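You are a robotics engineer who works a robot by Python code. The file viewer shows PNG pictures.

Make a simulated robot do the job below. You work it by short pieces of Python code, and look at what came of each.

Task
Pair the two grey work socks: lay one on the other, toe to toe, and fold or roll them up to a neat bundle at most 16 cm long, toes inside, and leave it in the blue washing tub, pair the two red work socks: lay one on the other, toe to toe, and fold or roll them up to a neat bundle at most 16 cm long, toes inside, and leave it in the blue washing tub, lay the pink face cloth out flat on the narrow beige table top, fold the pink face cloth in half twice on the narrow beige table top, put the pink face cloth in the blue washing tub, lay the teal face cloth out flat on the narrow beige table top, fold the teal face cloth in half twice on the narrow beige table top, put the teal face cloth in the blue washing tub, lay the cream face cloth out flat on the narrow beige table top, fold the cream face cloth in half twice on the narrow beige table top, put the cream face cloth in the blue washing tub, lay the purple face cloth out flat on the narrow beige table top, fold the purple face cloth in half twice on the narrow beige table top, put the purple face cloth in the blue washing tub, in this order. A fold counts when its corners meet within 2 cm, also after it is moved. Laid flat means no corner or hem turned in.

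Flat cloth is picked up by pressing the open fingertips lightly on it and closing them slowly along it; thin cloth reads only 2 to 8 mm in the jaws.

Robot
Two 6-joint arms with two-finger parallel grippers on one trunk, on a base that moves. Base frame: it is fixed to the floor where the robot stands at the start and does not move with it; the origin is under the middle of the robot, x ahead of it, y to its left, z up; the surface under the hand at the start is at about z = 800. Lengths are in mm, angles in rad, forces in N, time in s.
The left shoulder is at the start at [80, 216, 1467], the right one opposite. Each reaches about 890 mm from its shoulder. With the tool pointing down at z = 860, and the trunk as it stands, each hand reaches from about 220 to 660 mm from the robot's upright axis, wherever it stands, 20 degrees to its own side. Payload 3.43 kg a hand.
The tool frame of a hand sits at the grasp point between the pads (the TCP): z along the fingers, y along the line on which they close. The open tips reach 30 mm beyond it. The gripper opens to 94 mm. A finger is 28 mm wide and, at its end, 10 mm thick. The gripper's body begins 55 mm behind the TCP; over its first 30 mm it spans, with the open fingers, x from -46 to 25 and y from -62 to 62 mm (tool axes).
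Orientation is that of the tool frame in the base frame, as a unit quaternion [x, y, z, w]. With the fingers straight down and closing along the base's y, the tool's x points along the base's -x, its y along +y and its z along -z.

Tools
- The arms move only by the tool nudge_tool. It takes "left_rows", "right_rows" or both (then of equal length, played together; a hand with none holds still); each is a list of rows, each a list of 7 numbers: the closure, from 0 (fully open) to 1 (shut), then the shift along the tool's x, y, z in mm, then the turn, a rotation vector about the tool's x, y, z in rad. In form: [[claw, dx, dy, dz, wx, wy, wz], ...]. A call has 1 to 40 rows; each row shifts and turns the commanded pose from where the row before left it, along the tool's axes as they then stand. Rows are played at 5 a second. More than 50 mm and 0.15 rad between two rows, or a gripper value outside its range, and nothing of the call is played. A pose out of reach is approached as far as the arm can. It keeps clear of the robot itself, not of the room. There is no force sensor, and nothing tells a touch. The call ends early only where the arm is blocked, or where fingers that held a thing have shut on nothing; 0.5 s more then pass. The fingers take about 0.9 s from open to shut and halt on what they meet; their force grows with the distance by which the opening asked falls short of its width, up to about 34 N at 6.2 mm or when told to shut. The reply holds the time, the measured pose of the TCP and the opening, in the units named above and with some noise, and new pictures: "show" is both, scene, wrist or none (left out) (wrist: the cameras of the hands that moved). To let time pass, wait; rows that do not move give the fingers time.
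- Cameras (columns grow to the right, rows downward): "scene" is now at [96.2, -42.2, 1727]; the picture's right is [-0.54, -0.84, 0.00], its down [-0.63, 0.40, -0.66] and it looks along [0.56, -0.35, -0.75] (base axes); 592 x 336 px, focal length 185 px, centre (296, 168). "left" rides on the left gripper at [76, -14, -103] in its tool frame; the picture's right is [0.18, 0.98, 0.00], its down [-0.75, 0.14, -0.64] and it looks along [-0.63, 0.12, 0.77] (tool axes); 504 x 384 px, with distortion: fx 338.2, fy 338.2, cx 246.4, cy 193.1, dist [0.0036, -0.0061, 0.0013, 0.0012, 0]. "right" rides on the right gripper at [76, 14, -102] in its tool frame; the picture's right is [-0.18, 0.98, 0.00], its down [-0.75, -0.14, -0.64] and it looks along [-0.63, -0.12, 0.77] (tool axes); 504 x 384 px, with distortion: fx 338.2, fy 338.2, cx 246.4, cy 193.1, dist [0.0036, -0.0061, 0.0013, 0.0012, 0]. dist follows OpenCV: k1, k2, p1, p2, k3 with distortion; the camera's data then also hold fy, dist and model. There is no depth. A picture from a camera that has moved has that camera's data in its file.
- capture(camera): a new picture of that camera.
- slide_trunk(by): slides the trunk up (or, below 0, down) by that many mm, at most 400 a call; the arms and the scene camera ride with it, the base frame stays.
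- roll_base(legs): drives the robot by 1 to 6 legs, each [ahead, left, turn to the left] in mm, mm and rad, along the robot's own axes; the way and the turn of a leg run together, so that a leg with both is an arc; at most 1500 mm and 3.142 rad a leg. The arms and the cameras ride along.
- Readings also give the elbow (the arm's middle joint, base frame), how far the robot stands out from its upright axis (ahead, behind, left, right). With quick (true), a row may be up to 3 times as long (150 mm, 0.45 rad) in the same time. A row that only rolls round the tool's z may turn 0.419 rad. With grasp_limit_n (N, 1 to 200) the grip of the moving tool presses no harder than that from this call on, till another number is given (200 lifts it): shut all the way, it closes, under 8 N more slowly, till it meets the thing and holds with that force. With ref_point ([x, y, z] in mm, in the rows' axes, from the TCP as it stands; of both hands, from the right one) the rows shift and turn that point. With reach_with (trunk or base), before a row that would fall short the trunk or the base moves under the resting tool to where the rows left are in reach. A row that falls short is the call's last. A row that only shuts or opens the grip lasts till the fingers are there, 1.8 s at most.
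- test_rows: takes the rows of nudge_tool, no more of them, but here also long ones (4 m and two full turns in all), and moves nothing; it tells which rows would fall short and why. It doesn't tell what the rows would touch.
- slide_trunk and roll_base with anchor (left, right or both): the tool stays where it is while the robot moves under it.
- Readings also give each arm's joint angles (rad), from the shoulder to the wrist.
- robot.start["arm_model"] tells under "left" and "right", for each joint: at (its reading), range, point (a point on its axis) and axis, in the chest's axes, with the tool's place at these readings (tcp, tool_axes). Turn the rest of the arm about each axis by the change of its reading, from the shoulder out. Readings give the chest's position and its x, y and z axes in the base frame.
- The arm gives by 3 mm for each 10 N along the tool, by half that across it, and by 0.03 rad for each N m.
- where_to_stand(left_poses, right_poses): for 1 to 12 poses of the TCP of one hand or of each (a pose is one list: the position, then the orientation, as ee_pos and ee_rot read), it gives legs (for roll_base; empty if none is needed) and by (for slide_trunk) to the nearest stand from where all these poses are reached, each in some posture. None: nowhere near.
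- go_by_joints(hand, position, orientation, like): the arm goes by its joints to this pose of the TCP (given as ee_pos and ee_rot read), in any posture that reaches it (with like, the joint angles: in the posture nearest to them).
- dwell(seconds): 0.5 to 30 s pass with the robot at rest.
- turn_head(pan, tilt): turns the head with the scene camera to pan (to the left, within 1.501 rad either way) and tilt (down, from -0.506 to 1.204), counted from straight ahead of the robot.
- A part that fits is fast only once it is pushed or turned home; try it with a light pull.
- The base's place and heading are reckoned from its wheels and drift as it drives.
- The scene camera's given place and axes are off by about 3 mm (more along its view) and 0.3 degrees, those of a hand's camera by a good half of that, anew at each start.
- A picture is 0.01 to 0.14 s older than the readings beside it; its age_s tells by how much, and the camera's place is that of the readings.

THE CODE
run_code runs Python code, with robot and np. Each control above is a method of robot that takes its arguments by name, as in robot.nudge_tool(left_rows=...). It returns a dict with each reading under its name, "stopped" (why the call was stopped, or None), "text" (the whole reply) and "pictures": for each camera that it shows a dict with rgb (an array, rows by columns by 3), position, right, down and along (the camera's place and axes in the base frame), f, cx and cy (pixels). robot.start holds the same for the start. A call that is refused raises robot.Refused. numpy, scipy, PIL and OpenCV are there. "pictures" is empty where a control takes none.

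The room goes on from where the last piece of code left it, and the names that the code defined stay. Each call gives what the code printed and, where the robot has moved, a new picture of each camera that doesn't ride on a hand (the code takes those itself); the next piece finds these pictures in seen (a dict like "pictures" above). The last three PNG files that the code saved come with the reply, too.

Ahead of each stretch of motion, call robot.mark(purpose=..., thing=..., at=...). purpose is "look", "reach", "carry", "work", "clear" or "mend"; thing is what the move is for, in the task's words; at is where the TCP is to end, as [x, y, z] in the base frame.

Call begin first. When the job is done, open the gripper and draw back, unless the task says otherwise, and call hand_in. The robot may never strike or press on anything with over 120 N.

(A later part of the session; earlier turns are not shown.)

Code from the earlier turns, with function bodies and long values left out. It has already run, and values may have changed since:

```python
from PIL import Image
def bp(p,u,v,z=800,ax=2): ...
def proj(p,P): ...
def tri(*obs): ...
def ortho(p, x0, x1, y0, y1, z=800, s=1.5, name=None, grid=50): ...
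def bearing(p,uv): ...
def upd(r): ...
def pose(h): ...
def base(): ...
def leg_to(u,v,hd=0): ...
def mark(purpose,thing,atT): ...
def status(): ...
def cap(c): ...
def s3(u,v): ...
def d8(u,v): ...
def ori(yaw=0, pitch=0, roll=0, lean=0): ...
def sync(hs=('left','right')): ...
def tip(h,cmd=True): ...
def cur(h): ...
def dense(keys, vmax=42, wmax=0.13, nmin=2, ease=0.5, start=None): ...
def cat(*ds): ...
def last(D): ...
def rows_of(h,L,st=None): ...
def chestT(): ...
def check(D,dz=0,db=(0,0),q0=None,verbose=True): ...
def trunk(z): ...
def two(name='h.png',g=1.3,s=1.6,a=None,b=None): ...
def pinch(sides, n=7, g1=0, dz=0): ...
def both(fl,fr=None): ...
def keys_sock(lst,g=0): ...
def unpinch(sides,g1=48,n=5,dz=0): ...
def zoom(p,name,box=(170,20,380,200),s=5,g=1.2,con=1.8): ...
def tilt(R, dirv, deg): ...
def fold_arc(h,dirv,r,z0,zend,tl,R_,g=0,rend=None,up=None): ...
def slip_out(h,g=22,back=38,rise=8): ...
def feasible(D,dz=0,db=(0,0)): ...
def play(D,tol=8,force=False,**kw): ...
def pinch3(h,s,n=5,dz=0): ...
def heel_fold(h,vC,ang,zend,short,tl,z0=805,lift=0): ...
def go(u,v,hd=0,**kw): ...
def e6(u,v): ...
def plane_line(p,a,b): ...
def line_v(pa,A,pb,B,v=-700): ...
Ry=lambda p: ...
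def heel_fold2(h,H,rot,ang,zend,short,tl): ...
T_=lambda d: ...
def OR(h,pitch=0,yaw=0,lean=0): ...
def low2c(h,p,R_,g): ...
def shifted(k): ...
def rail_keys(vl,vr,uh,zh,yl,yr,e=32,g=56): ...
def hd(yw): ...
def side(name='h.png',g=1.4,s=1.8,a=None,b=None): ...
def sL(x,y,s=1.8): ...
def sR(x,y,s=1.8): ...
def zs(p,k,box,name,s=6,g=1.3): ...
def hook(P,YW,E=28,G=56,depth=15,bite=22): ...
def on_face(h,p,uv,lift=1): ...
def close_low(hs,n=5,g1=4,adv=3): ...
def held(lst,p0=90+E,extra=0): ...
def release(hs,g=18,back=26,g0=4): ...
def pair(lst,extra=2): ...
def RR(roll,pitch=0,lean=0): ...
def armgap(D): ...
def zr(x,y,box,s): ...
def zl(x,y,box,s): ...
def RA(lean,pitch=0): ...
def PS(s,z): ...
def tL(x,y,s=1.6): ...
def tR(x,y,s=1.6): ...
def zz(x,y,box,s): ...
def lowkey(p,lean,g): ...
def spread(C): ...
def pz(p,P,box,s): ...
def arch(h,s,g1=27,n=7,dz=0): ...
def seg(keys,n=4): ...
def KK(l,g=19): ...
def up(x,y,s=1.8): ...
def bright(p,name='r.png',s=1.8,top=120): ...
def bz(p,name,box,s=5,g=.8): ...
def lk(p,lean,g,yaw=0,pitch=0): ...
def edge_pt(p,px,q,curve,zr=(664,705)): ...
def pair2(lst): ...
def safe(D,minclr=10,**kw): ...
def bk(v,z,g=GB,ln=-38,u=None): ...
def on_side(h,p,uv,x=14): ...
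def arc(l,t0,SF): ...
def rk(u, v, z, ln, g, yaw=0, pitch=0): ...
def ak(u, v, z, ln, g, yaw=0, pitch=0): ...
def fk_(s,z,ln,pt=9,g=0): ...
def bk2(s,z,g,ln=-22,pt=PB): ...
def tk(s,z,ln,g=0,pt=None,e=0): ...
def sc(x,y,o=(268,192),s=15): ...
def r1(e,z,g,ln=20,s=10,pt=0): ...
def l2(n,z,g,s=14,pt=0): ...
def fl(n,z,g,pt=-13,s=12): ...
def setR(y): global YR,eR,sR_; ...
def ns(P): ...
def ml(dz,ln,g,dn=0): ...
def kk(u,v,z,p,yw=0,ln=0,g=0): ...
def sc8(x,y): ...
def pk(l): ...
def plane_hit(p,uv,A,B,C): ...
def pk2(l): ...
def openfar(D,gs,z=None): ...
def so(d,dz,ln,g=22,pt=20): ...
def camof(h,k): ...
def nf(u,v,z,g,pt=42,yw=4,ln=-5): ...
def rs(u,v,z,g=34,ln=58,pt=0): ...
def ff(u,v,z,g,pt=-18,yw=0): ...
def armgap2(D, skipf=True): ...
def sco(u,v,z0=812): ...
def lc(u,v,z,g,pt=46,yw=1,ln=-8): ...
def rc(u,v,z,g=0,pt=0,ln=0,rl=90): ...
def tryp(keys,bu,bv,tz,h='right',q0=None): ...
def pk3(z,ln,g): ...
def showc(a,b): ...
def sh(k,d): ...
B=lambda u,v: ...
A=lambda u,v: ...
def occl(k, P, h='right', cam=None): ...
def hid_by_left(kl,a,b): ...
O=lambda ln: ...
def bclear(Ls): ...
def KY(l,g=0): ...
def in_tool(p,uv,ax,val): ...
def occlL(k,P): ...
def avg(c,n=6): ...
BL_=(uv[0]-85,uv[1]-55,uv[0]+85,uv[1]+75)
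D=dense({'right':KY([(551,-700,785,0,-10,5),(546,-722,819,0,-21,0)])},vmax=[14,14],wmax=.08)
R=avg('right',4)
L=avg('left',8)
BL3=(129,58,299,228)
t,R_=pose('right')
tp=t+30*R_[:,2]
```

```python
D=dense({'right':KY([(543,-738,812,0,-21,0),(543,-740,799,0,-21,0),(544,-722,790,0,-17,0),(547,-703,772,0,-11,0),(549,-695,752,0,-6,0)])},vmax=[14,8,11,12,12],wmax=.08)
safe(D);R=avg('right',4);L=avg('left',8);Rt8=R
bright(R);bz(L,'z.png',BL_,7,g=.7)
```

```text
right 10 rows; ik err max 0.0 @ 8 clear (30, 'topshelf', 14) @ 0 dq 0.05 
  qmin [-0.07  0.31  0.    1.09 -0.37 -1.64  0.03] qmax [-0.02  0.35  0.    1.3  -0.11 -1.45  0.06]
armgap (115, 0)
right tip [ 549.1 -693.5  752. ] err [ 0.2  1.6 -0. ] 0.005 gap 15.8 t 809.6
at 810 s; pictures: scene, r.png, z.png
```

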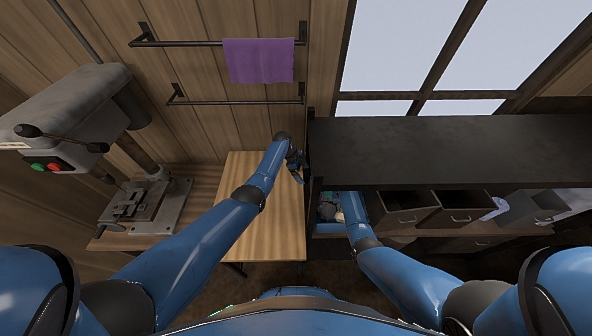

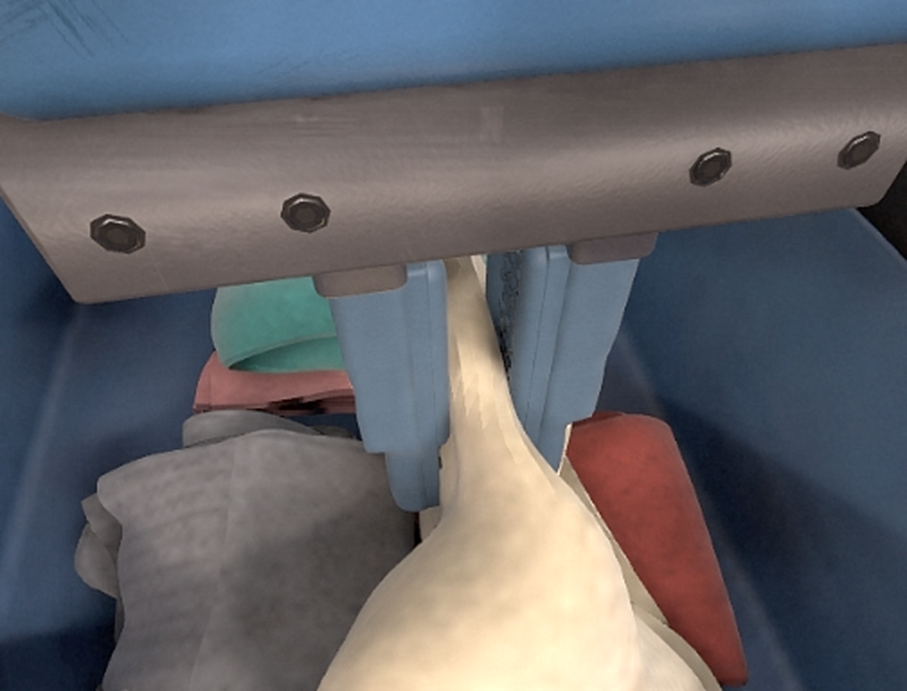

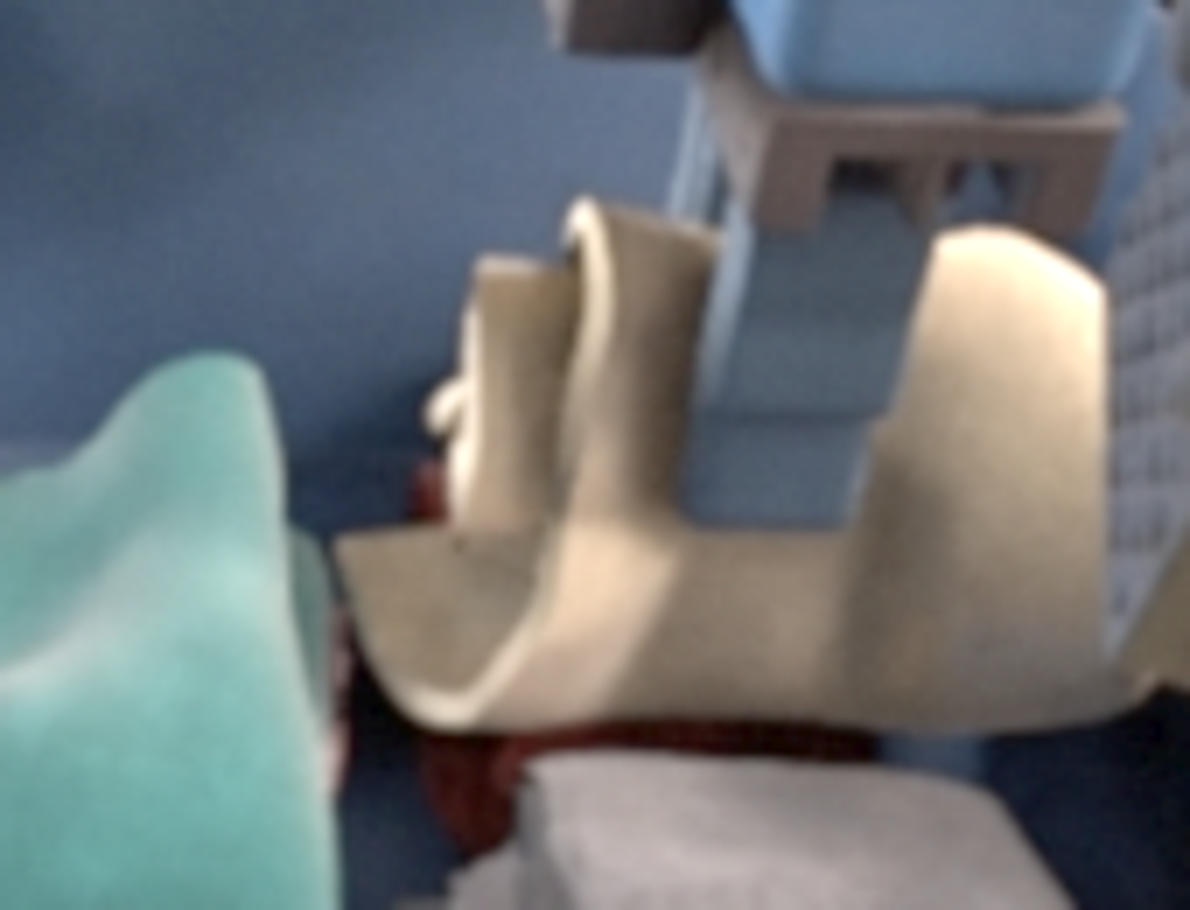

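```python
L=avg('left',16);BL4=(215,70,270,135);bz(L,'z.png',BL4,16,g=.9)
print('L1 corner',[bp(L,*zz(333,541,BL_,7),z).round().astype(int).tolist() for z in(698,704,710,716)])
for nm,q in(('L2 low',(455,545)),('L2 hem',(450,470)),('L4 corner',(428,412)),('L1 bulge',(450,722))):
    print(nm,[bp(L,*zz(*q,BL_,7),v,1).round().astype(int).tolist() for v in(-680,-700,-715,-730,-745)])
for q in((570,428),(562,470),(615,545),(655,610)): print(q,[bp(R,*up(*q),z).round().astype(int).tolist() for z in(706,720,735)])
b9=(120,20,220,170);bz(R,'z2.png',b9,7,g=.8)
```

```text
L1 corner [[611, -739, 698], [612, -732, 704], [613, -724, 710], [614, -717, 716]]
L2 low [[598, -680, 746], [594, -700, 729], [591, -715, 717], [589, -730, 705], [586, -745, 693]]
L2 hem [[600, -680, 761], [597, -700, 745], [594, -715, 734], [591, -730, 722], [588, -745, 711]]
L4 corner [[605, -680, 772], [602, -700, 758], [599, -715, 747], [597, -730, 736], [594, -745, 725]]
L1 bulge [[595, -680, 708], [591, -700, 689], [588, -715, 675], [585, -730, 661], [582, -745, 646]]
(570, 428) [[578, -744, 706], [570, -737, 720], [561, -731, 735]]
(562, 470) [[563, -736, 706], [556, -730, 720], [548, -724, 735]]
(615, 545) [[535, -745, 706], [530, -738, 720], [525, -732, 735]]
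(655, 610) [[515, -750, 706], [512, -743, 720], [508, -736, 735]]
at 810 s; pictures: z.png, z2.png
```

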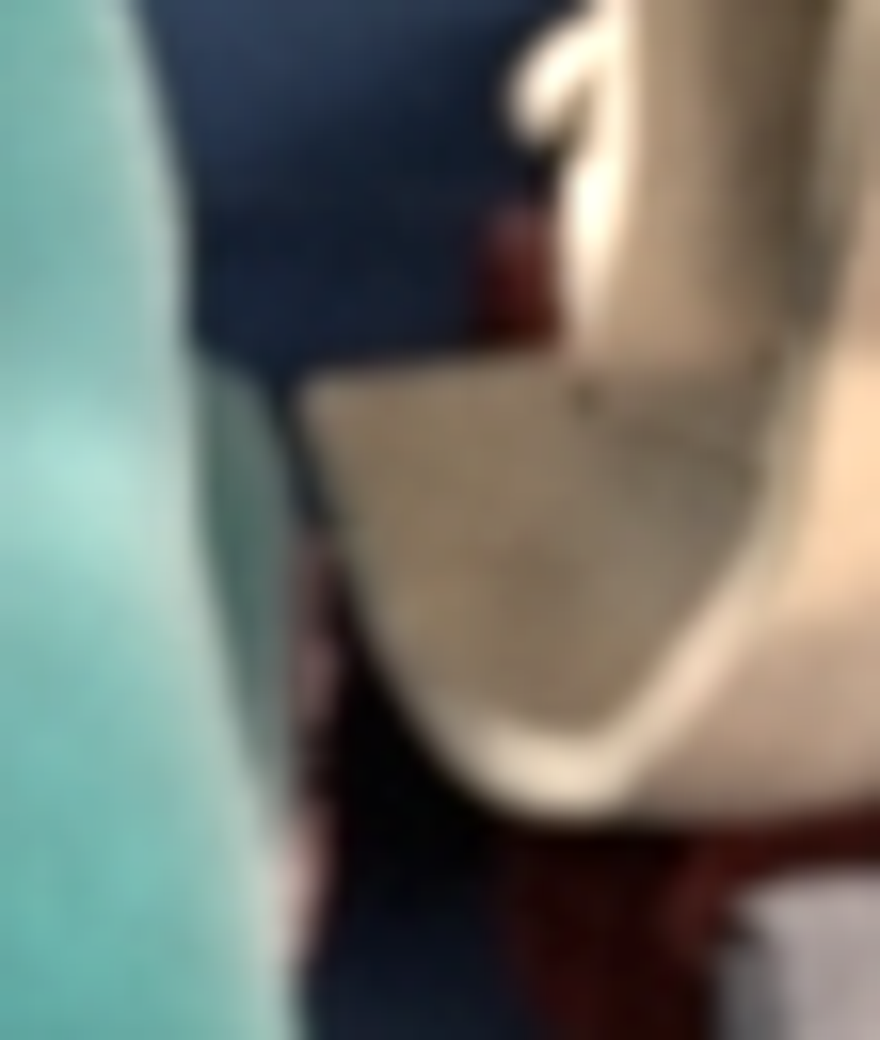

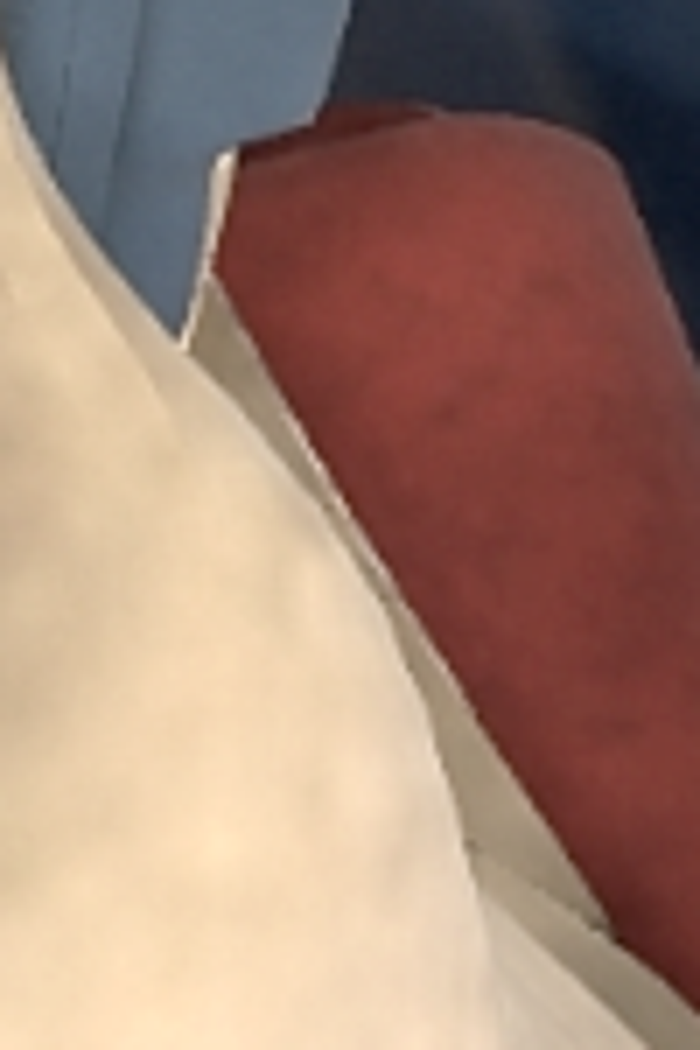

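```python
D=dense({'right':KY([(551,-705,767,0,-11,3),(555,-728,773,0,-18,6)])},vmax=[10,10],wmax=.07)
safe(D);R=avg('right',4);L=avg('left',12);Rt9=R
bright(R);bz(L,'z.png',BL_,7,g=.7)
```

```text
right 6 rows; ik err max 0.0 @ 1 clear (48, 'topshelf', 13) @ 3 dq 0.04 
  qmin [-0.05  0.34  0.    1.11 -0.32 -1.49 -0.03] qmax [-0.02  0.35  0.    1.15 -0.13 -1.46  0.02]
armgap (122, 4)
right tip [ 555.1 -726.7  773.7] err [0.  1.4 0.7] 0.004 gap 15.8 t 811.2
at 811 s; pictures: scene, r.png, z.png
```

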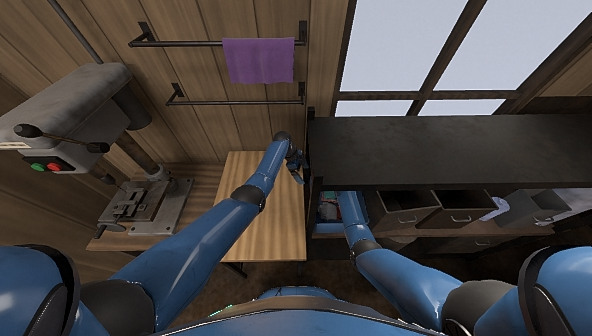

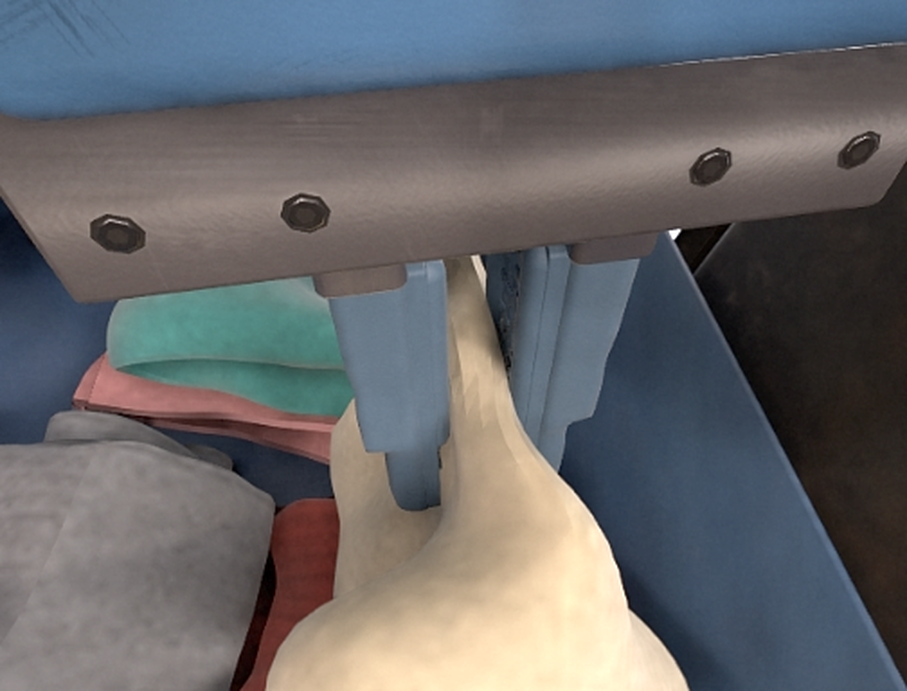

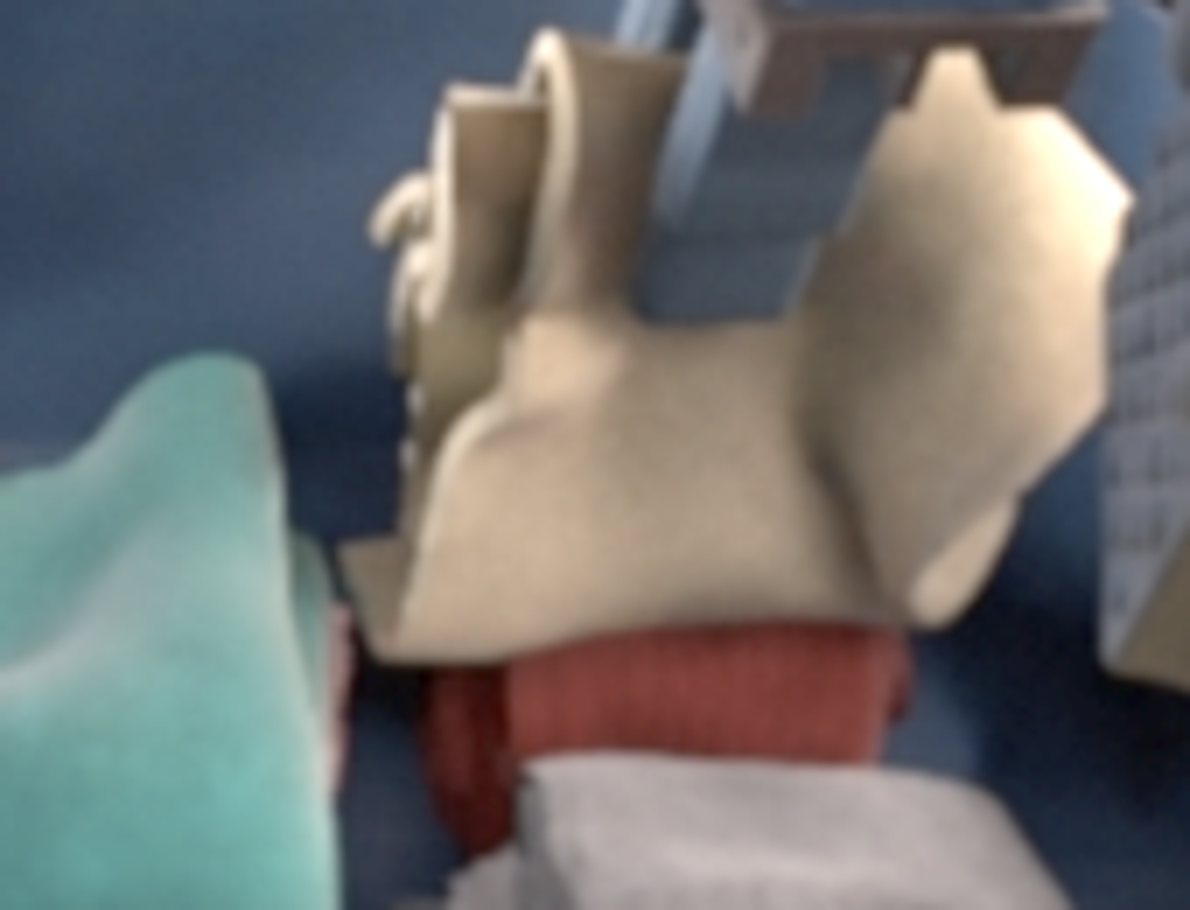

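```python
L=avg('left',20);BL4=(220,85,265,150);bz(L,'z.png',BL4,16,g=1.0)
for nm,q in(('L2 hem a',(420,330)),('L2 hem b',(406,455)),('L2 hem c',(399,538)),('L3 corner',(397,370)),('L4 corner',(378,240))):
    print(nm,[bp(L,*zz(*q,BL_,7),v,1).round().astype(int).tolist() for v in(-715,-730,-745,-760)])
```

```text
L2 hem a [[602, -715, 764], [600, -730, 754], [597, -745, 744], [595, -760, 733]]
L2 hem b [[602, -715, 737], [600, -730, 726], [597, -745, 714], [595, -760, 703]]
L2 hem c [[602, -715, 719], [599, -730, 706], [597, -745, 694], [595, -760, 682]]
L3 corner [[605, -715, 756], [603, -730, 745], [601, -745, 734], [598, -760, 724]]
L4 corner [[611, -715, 782], [609, -730, 773], [607, -745, 763], [605, -760, 754]]
at 811 s; pictures: z.png
```

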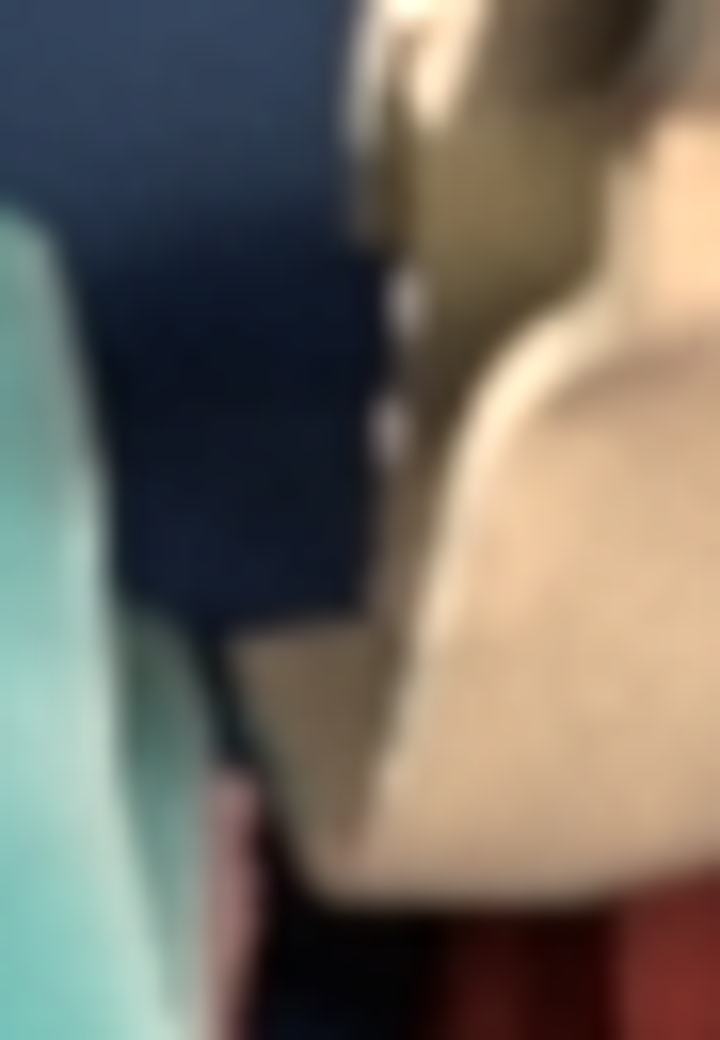

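```python
D=dense({'right':KY([(558,-742,779,0,-18,6),(558,-740,771,0,-18,6),(558,-723,767,0,-16,6),(558,-706,756,0,-13,6),(558,-693,742,0,-10,6),(558,-685,727,0,-7.5,6),(558,-682,715,0,-6,6)])},vmax=[9,7,11,11,11,10,7],wmax=.07)
safe(D);R=avg('right',4);L=avg('left',12);Rt10=R
bright(R);bz(L,'z.png',BL_,7,g=.7);im=ortho(R,470,640,-790,-600,712,5,grid=20);Image.fromarray((255*(im/255.)**.6).astype(np.uint8)).save('o.png')
```

```text
right 13 rows; ik err max 0.0 @ 2 clear (39, 'tubL', 24) @ 11 dq 0.04 
  qmin [-0.06  0.34  0.    0.85 -0.31 -1.48 -0.06] qmax [-0.02  0.43  0.    1.15 -0.11 -1.27 -0.02]
armgap (119, 10)
right tip [ 558.2 -680.8  715.7] err [0.  1.3 0.7] 0.006 gap 15.8 t 814.3
at 814 s; pictures: scene, r.png, z.png, o.png
```

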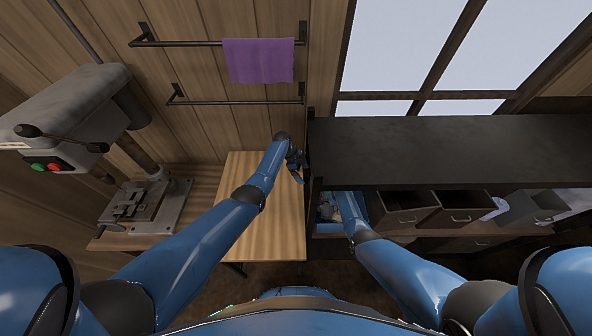

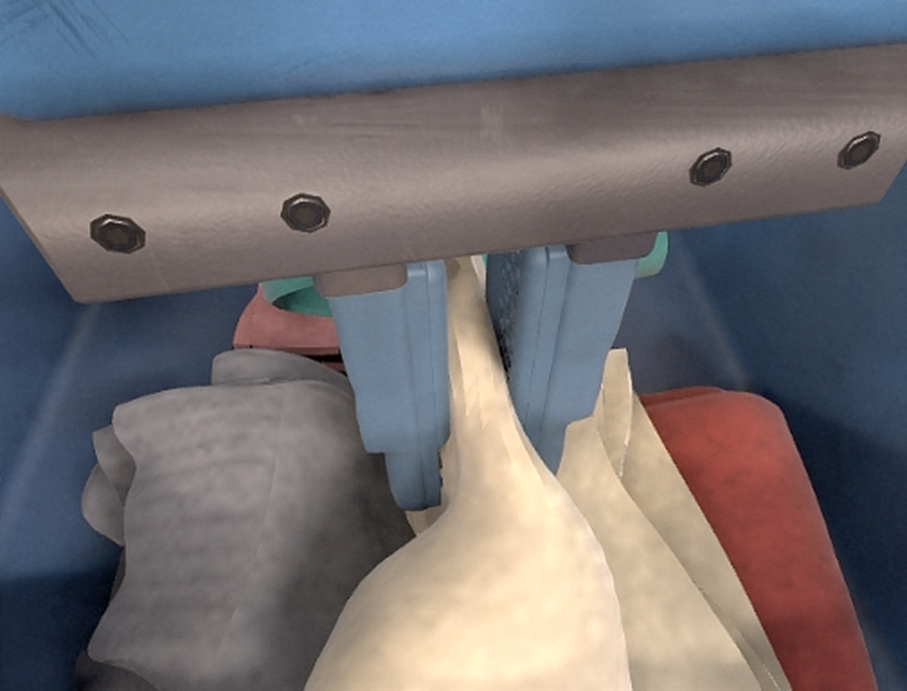

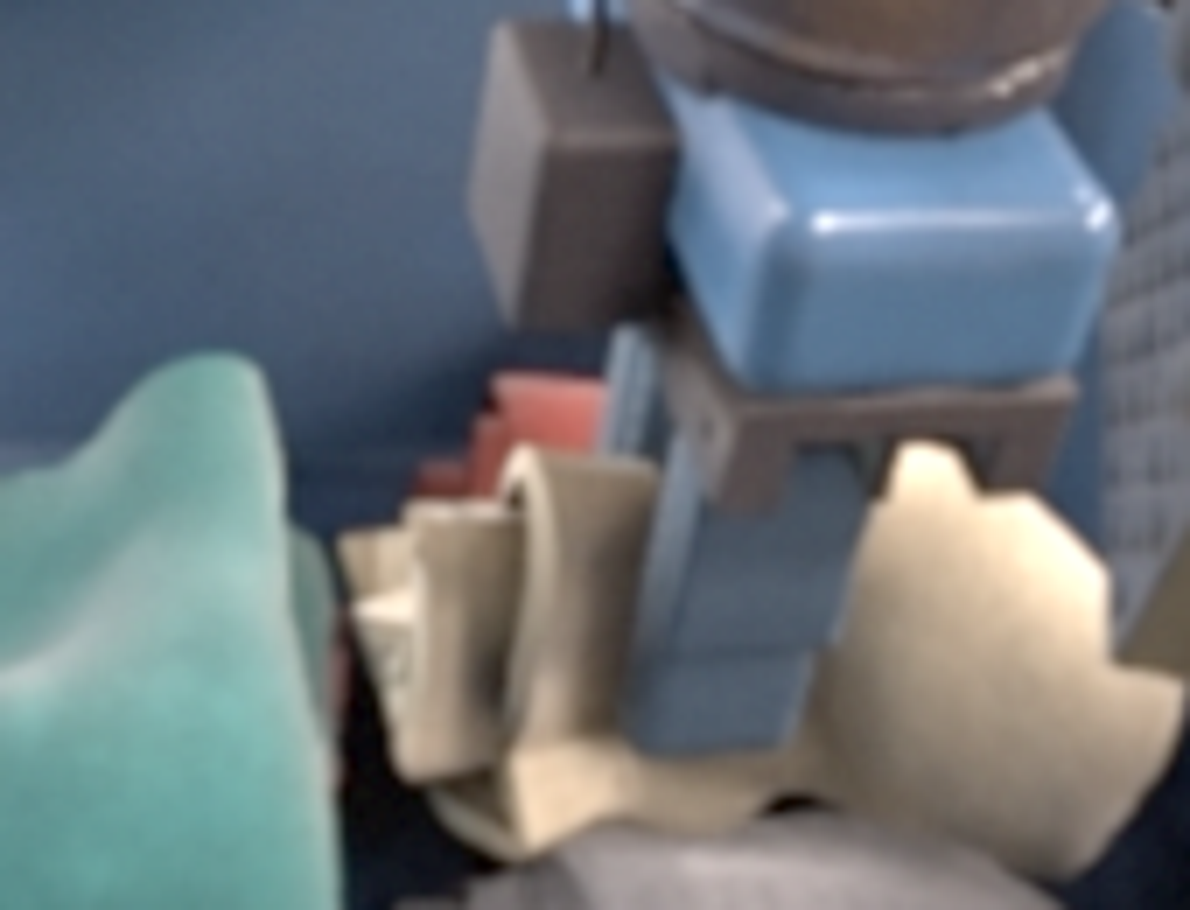

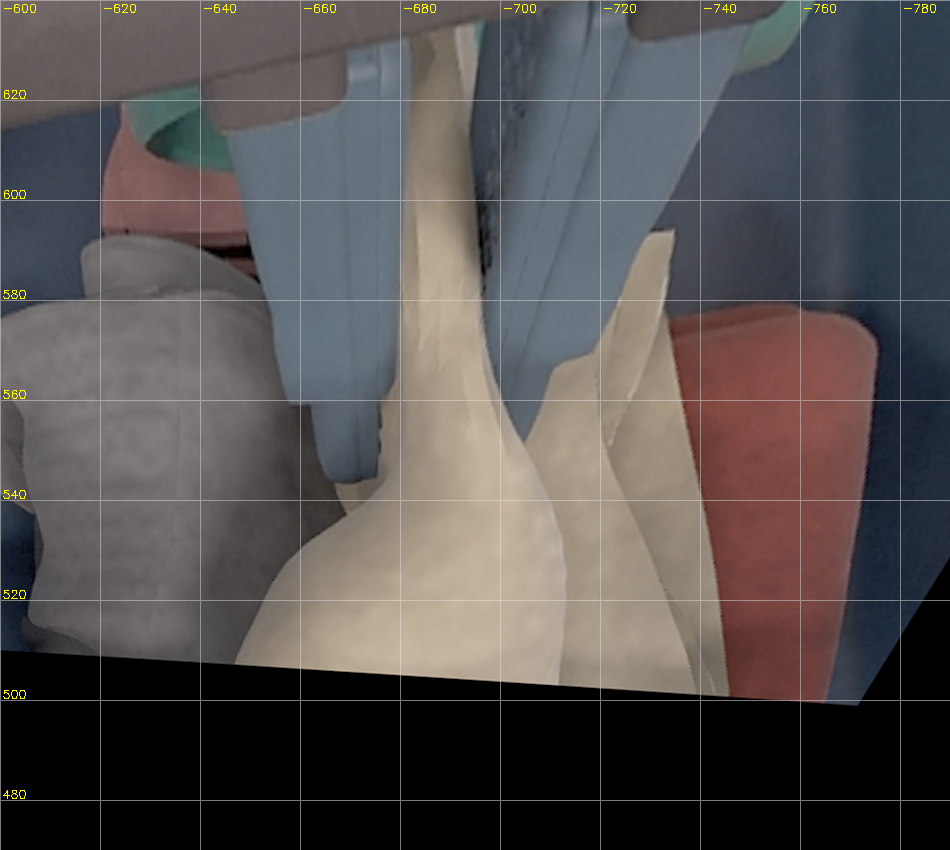

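```python
L=avg('left',20);R=avg('right',10);BL4=(220,75,265,130);bz(L,'z.png',BL4,18,g=1.0)
b9=(120,90,200,210);a=R['rgb'][b9[1]:b9[3],b9[0]:b9[2]][::-1,::-1].astype(float).mean(2);lo,hi=np.percentile(a,[60,99.7]);Image.fromarray((255*np.clip((a-lo*.8)/(hi-lo*.8),0,1)).astype(np.uint8)).resize((80*9,120*9),Image.BICUBIC).save('z2.png')
print('L1',[bp(L,*zz(338,538,BL_,7),z).round().astype(int).tolist() for z in(700,705,710)])
print('bright corner',[bp(L,*zz(354,606,BL_,7),z).round().astype(int).tolist() for z in(695,700,705,710,715,720,730)])
print('R corner',[(bp(R,*up(626,349),z).round().astype(int).tolist(),pz(L,bp(R,*up(626,349),z),BL4,18).astype(int).tolist()) for z in(700,706,712,720,730)])
print('R L4 edge',[(bp(R,*up(603,390),z).round().astype(int).tolist(),pz(L,bp(R,*up(603,390),z),BL4,18).astype(int).tolist()) for z in(706,712,720,730)])
```

```text
L1 [[610, -738, 700], [611, -731, 705], [612, -725, 710]]
bright corner [[608, -724, 695], [608, -718, 700], [609, -712, 705], [610, -706, 710], [611, -701, 715], [612, -695, 720], [613, -683, 730]]
R corner [([604, -741, 700], [337, 308]), ([599, -738, 706], [414, 273]), ([594, -735, 712], [494, 238]), ([587, -730, 720], [602, 190]), ([578, -725, 730], [743, 128])]
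R L4 edge [([583, -727, 706], [645, 376]), ([578, -724, 712], [718, 337]), ([572, -720, 720], [818, 283]), ([565, -715, 730], [947, 214])]
at 814 s; pictures: z.png, z2.png
```

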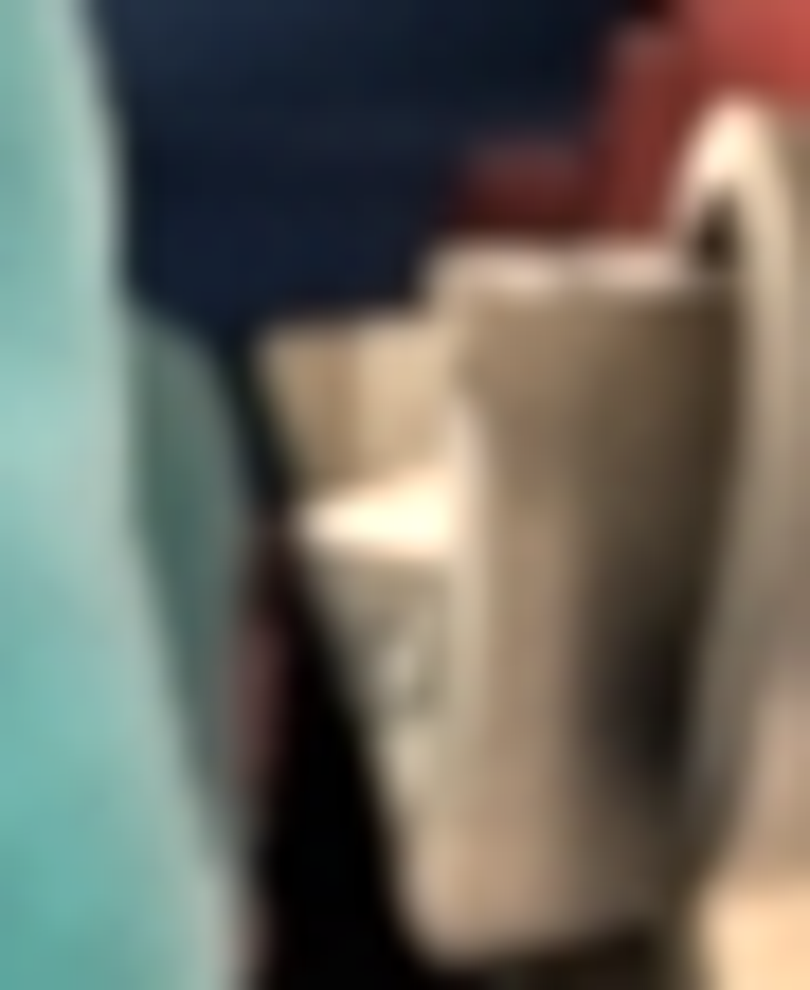

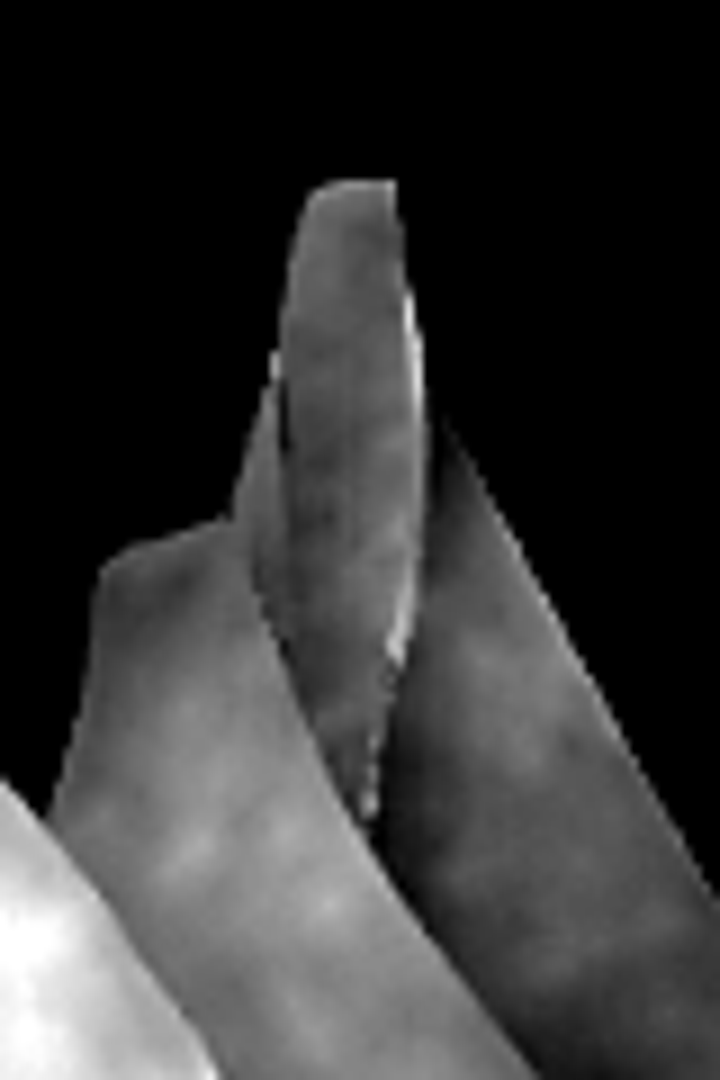

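```python
D=dense({'right':KY([(557.5,-688,719,0,-13,5),(557,-692,716,0,-14,4)])},vmax=[5,4],wmax=.05)
safe(D);R=avg('right',6);L=avg('left',16);Rt11=R
bz(L,'z.png',BL4,18,g=1.0);im=ortho(R,470,640,-790,-600,712,5,grid=20);Image.fromarray((255*(im/255.)**.6).astype(np.uint8)).save('o.png')
```

```text
right 5 rows; ik err max 0.0 @ 4 clear (35, 'tubL', 24) @ 1 dq 0.06 
  qmin [-0.09  0.42  0.    0.83 -0.26 -1.29 -0.  ] qmax [-0.06  0.43  0.    0.86 -0.14 -1.27  0.1 ]
armgap (97, 3)
right tip [ 556.5 -690.4  716.5] err [-0.4  1.6  0.5] 0.004 gap 15.8 t 816.3
at 817 s; pictures: scene, z.png, o.png
```

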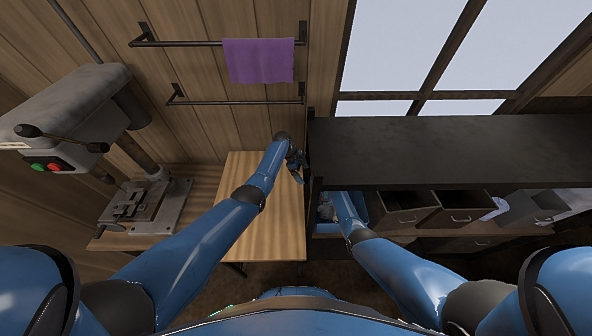

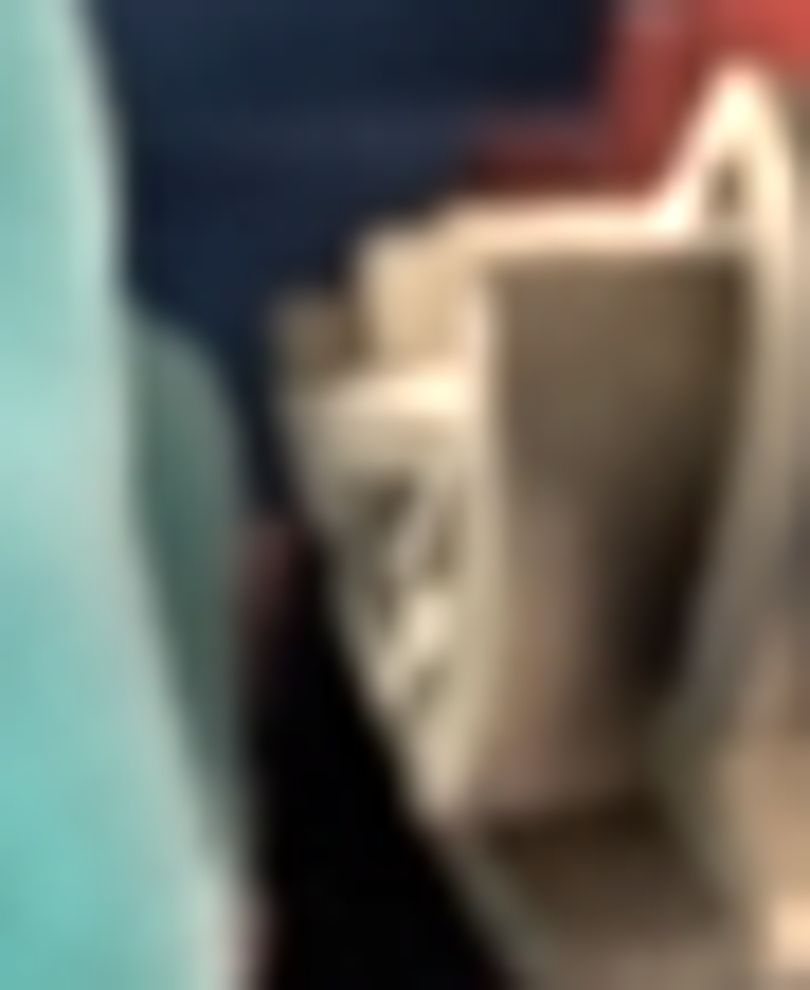

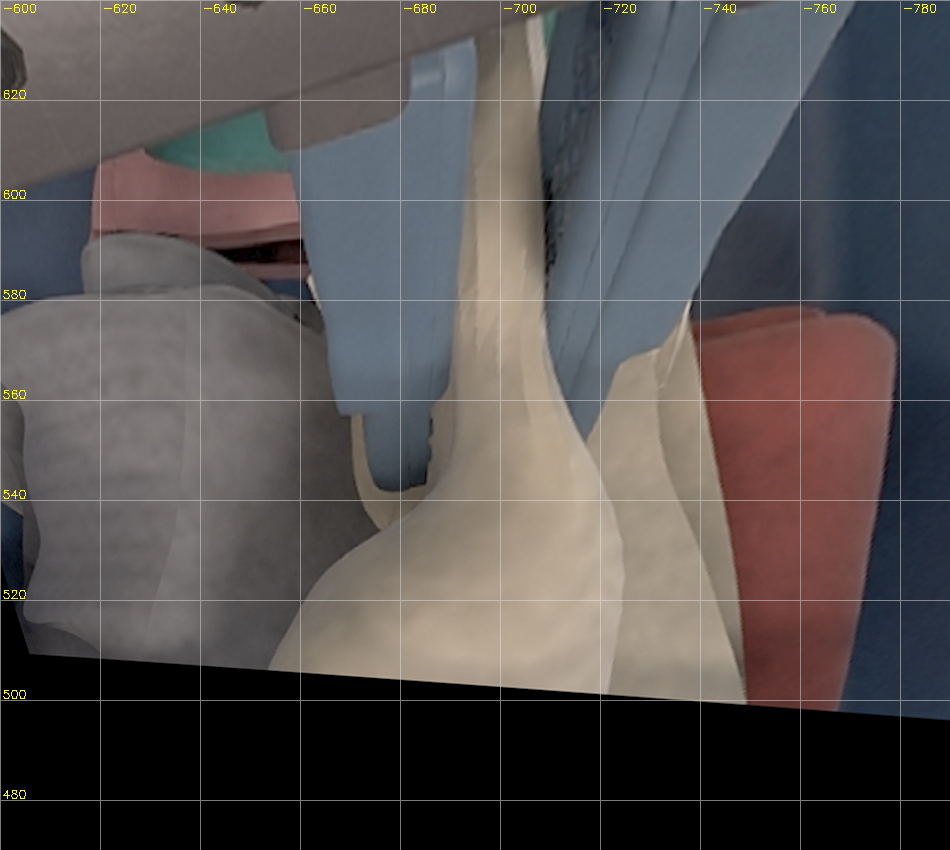

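```python
status()
for nm,q in(('L1',(276,302)),('L2',(362,238)),('top',(300,402))):
    print(nm,[bp(L,*zz(*q,BL4,18),z).round().astype(int).tolist() for z in(700,705,710,715,720)])
print('red right edge',bp(Rt10,*up(790,420),700).round(),bp(Rt11,*proj(Rt11,(570,-779,712))[0],700).round())
```

```text
t 816.3 base [  -5. -464.] -0.001 chest z 1389.8
left [ 643.1 -486.7  934.9] z [-0.1  -0.41 -0.91] y [ 0.97 -0.24  0.  ] gap 90.0 q [-0.258, 0.817, 0.0, 0.721, 0.438, -1.534, -1.573] elb [ 358. -321. 1169.]
right [ 556.1 -683.1  745.6] z [ 0.01 -0.24 -0.97] y [-0.07  0.97 -0.24] gap 15.8 q [-0.094, 0.433, 0.0, 0.831, -0.257, -1.283, 0.103] elb [ 263. -661. 1076.]
L1 [[608, -742, 700], [609, -736, 705], [610, -730, 710], [611, -724, 715], [612, -717, 720]]
L2 [[601, -750, 700], [602, -744, 705], [603, -737, 710], [604, -731, 715], [605, -725, 720]]
top [[607, -731, 700], [608, -725, 705], [609, -719, 710], [610, -713, 715], [611, -707, 720]]
red right edge [ 575. -787.  700.] [ 578. -791.  700.]
at 817 s; pictures: none, as the robot has not moved
```

```python
import inspect
status()
```

```text
t 816.3 base [  -5. -464.] -0.001 chest z 1389.8
left [ 643.1 -486.7  934.9] z [-0.1  -0.41 -0.91] y [ 0.97 -0.24  0.  ] gap 90.0 q [-0.258, 0.817, 0.0, 0.721, 0.438, -1.534, -1.573] elb [ 358. -321. 1169.]
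right [ 556.1 -683.1  745.6] z [ 0.01 -0.24 -0.97] y [-0.07  0.97 -0.24] gap 15.8 q [-0.094, 0.433, 0.0, 0.831, -0.257, -1.283, 0.103] elb [ 263. -661. 1076.]
at 817 s; pictures: none, as the robot has not moved
```

```python
pL=avg('left');pR=avg('right');pS=avg('scene')
Image.fromarray(pL['rgb'][::-1,::-1]).resize((1008,768),Image.BICUBIC).save('a.png')
Image.fromarray(pR['rgb']).resize((1008,768),Image.BICUBIC).save('b.png')
print(BL_,BL4)
bz(pL,'c.png',BL_,5)
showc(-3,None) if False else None
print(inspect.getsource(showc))
```

```text
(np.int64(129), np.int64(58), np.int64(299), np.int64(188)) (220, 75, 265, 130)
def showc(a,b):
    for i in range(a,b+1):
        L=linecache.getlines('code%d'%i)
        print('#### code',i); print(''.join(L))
at 817 s; pictures: a.png, b.png, c.png
```

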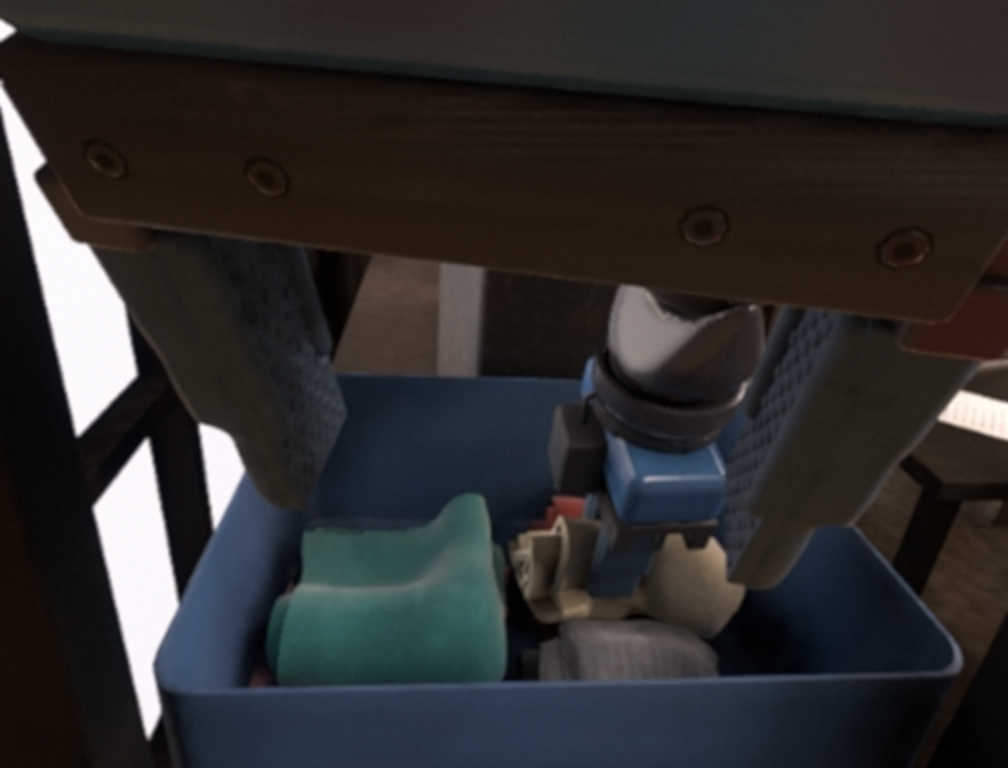

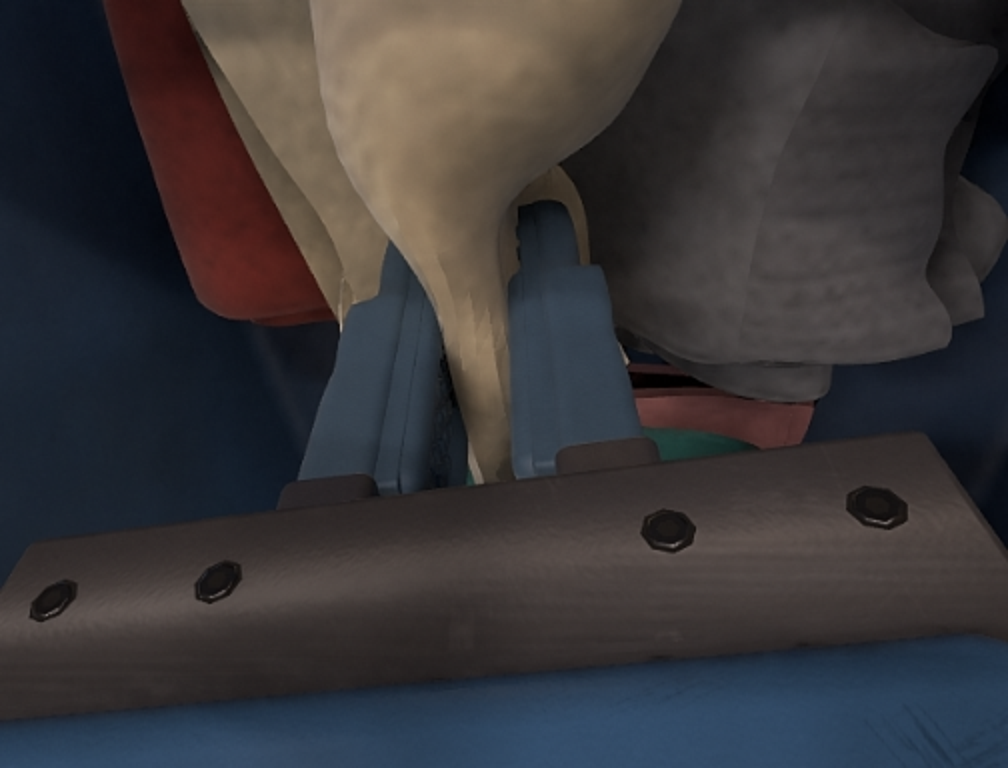

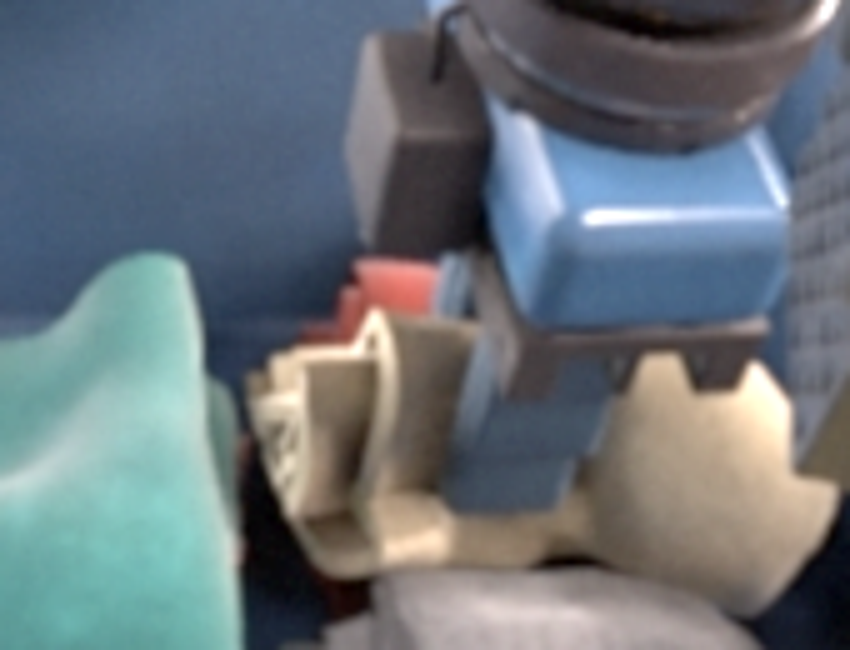

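```python
import linecache
ks=sorted(int(k[4:]) for k in linecache.cache if k.startswith('code') and k[4:].isdigit())
mark('carry','cream face cloth',(557,-672,746))
def opn(gs,lns,zs_,u=557.5,v=-699.7,yaw=4,g0=None):
    L_=[]
    for i,(g,ln,z) in enumerate(zip(gs,lns,zs_)):
        gp=gs[i-1] if i else g0
        k=rk(u,v,z,ln,gp,yaw=yaw);L_.append((k[0],k[1],g))
    L_.append(rk(u,v,zs_[-1],lns[-1],gs[-1],yaw=yaw))
    return {'right':L_}
D=opn([20,26,32,38,44],[-14,-13.3,-12,-10.5,-9],[718]*5,g0=15.8)
for k in D['right']: print(k[0].round(1),k[2],(k[0]+k[1][:,1]*k[2]/2).round(1))
safe(D);R=avg('right',6);L=avg('left',12)
bright(R);bz(L,'z.png',BL_,6,g=.8);status()
```

```text
[ 557.  -692.1  716.1] 20 [ 556.3 -682.4  713.7]
[ 556.8 -690.   715.7] 26 [ 555.9 -677.4  712.7]
[ 556.6 -687.   715.3] 32 [ 555.5 -671.4  712. ]
[ 556.4 -684.   715.1] 38 [ 555.1 -665.4  711.6]
[ 556.2 -681.   715. ] 44 [ 554.7 -659.3  711.6]
[ 556.  -678.   714.6] 44 [ 554.5 -656.3  711.1]
right 6 rows; ik err max 0.0 @ 1 clear (31, 'tubL', 24) @ 5 dq 0.03 
  qmin [-0.09  0.43  0.    0.83 -0.26 -1.28  0.05] qmax [-0.07  0.43  0.    0.85 -0.16 -1.27  0.1 ]
armgap (98, 0)
right tip [ 555.1 -676.5  715. ] err [-0.9  1.6  0.4] 0.004 gap 43.9 t 818.6
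t 818.6 base [  -5. -464.] -0.001 chest z 1389.8
left [ 643.1 -486.6  935. ] z [-0.1  -0.41 -0.91] y [ 0.97 -0.24  0.  ] gap 90.0 q [-0.258, 0.817, 0.0, 0.721, 0.438, -1.534, -1.573] elb [ 358. -321. 1169.]
right [ 554.7 -671.7  744.6] z [ 0.01 -0.16 -0.99] y [-0.07  0.99 -0.16] gap 43.9 q [-0.082, 0.421, 0.0, 0.857, -0.164, -1.283, 0.063] elb [ 260. -663. 1074.]
at 819 s; pictures: scene, r.png, z.png
```

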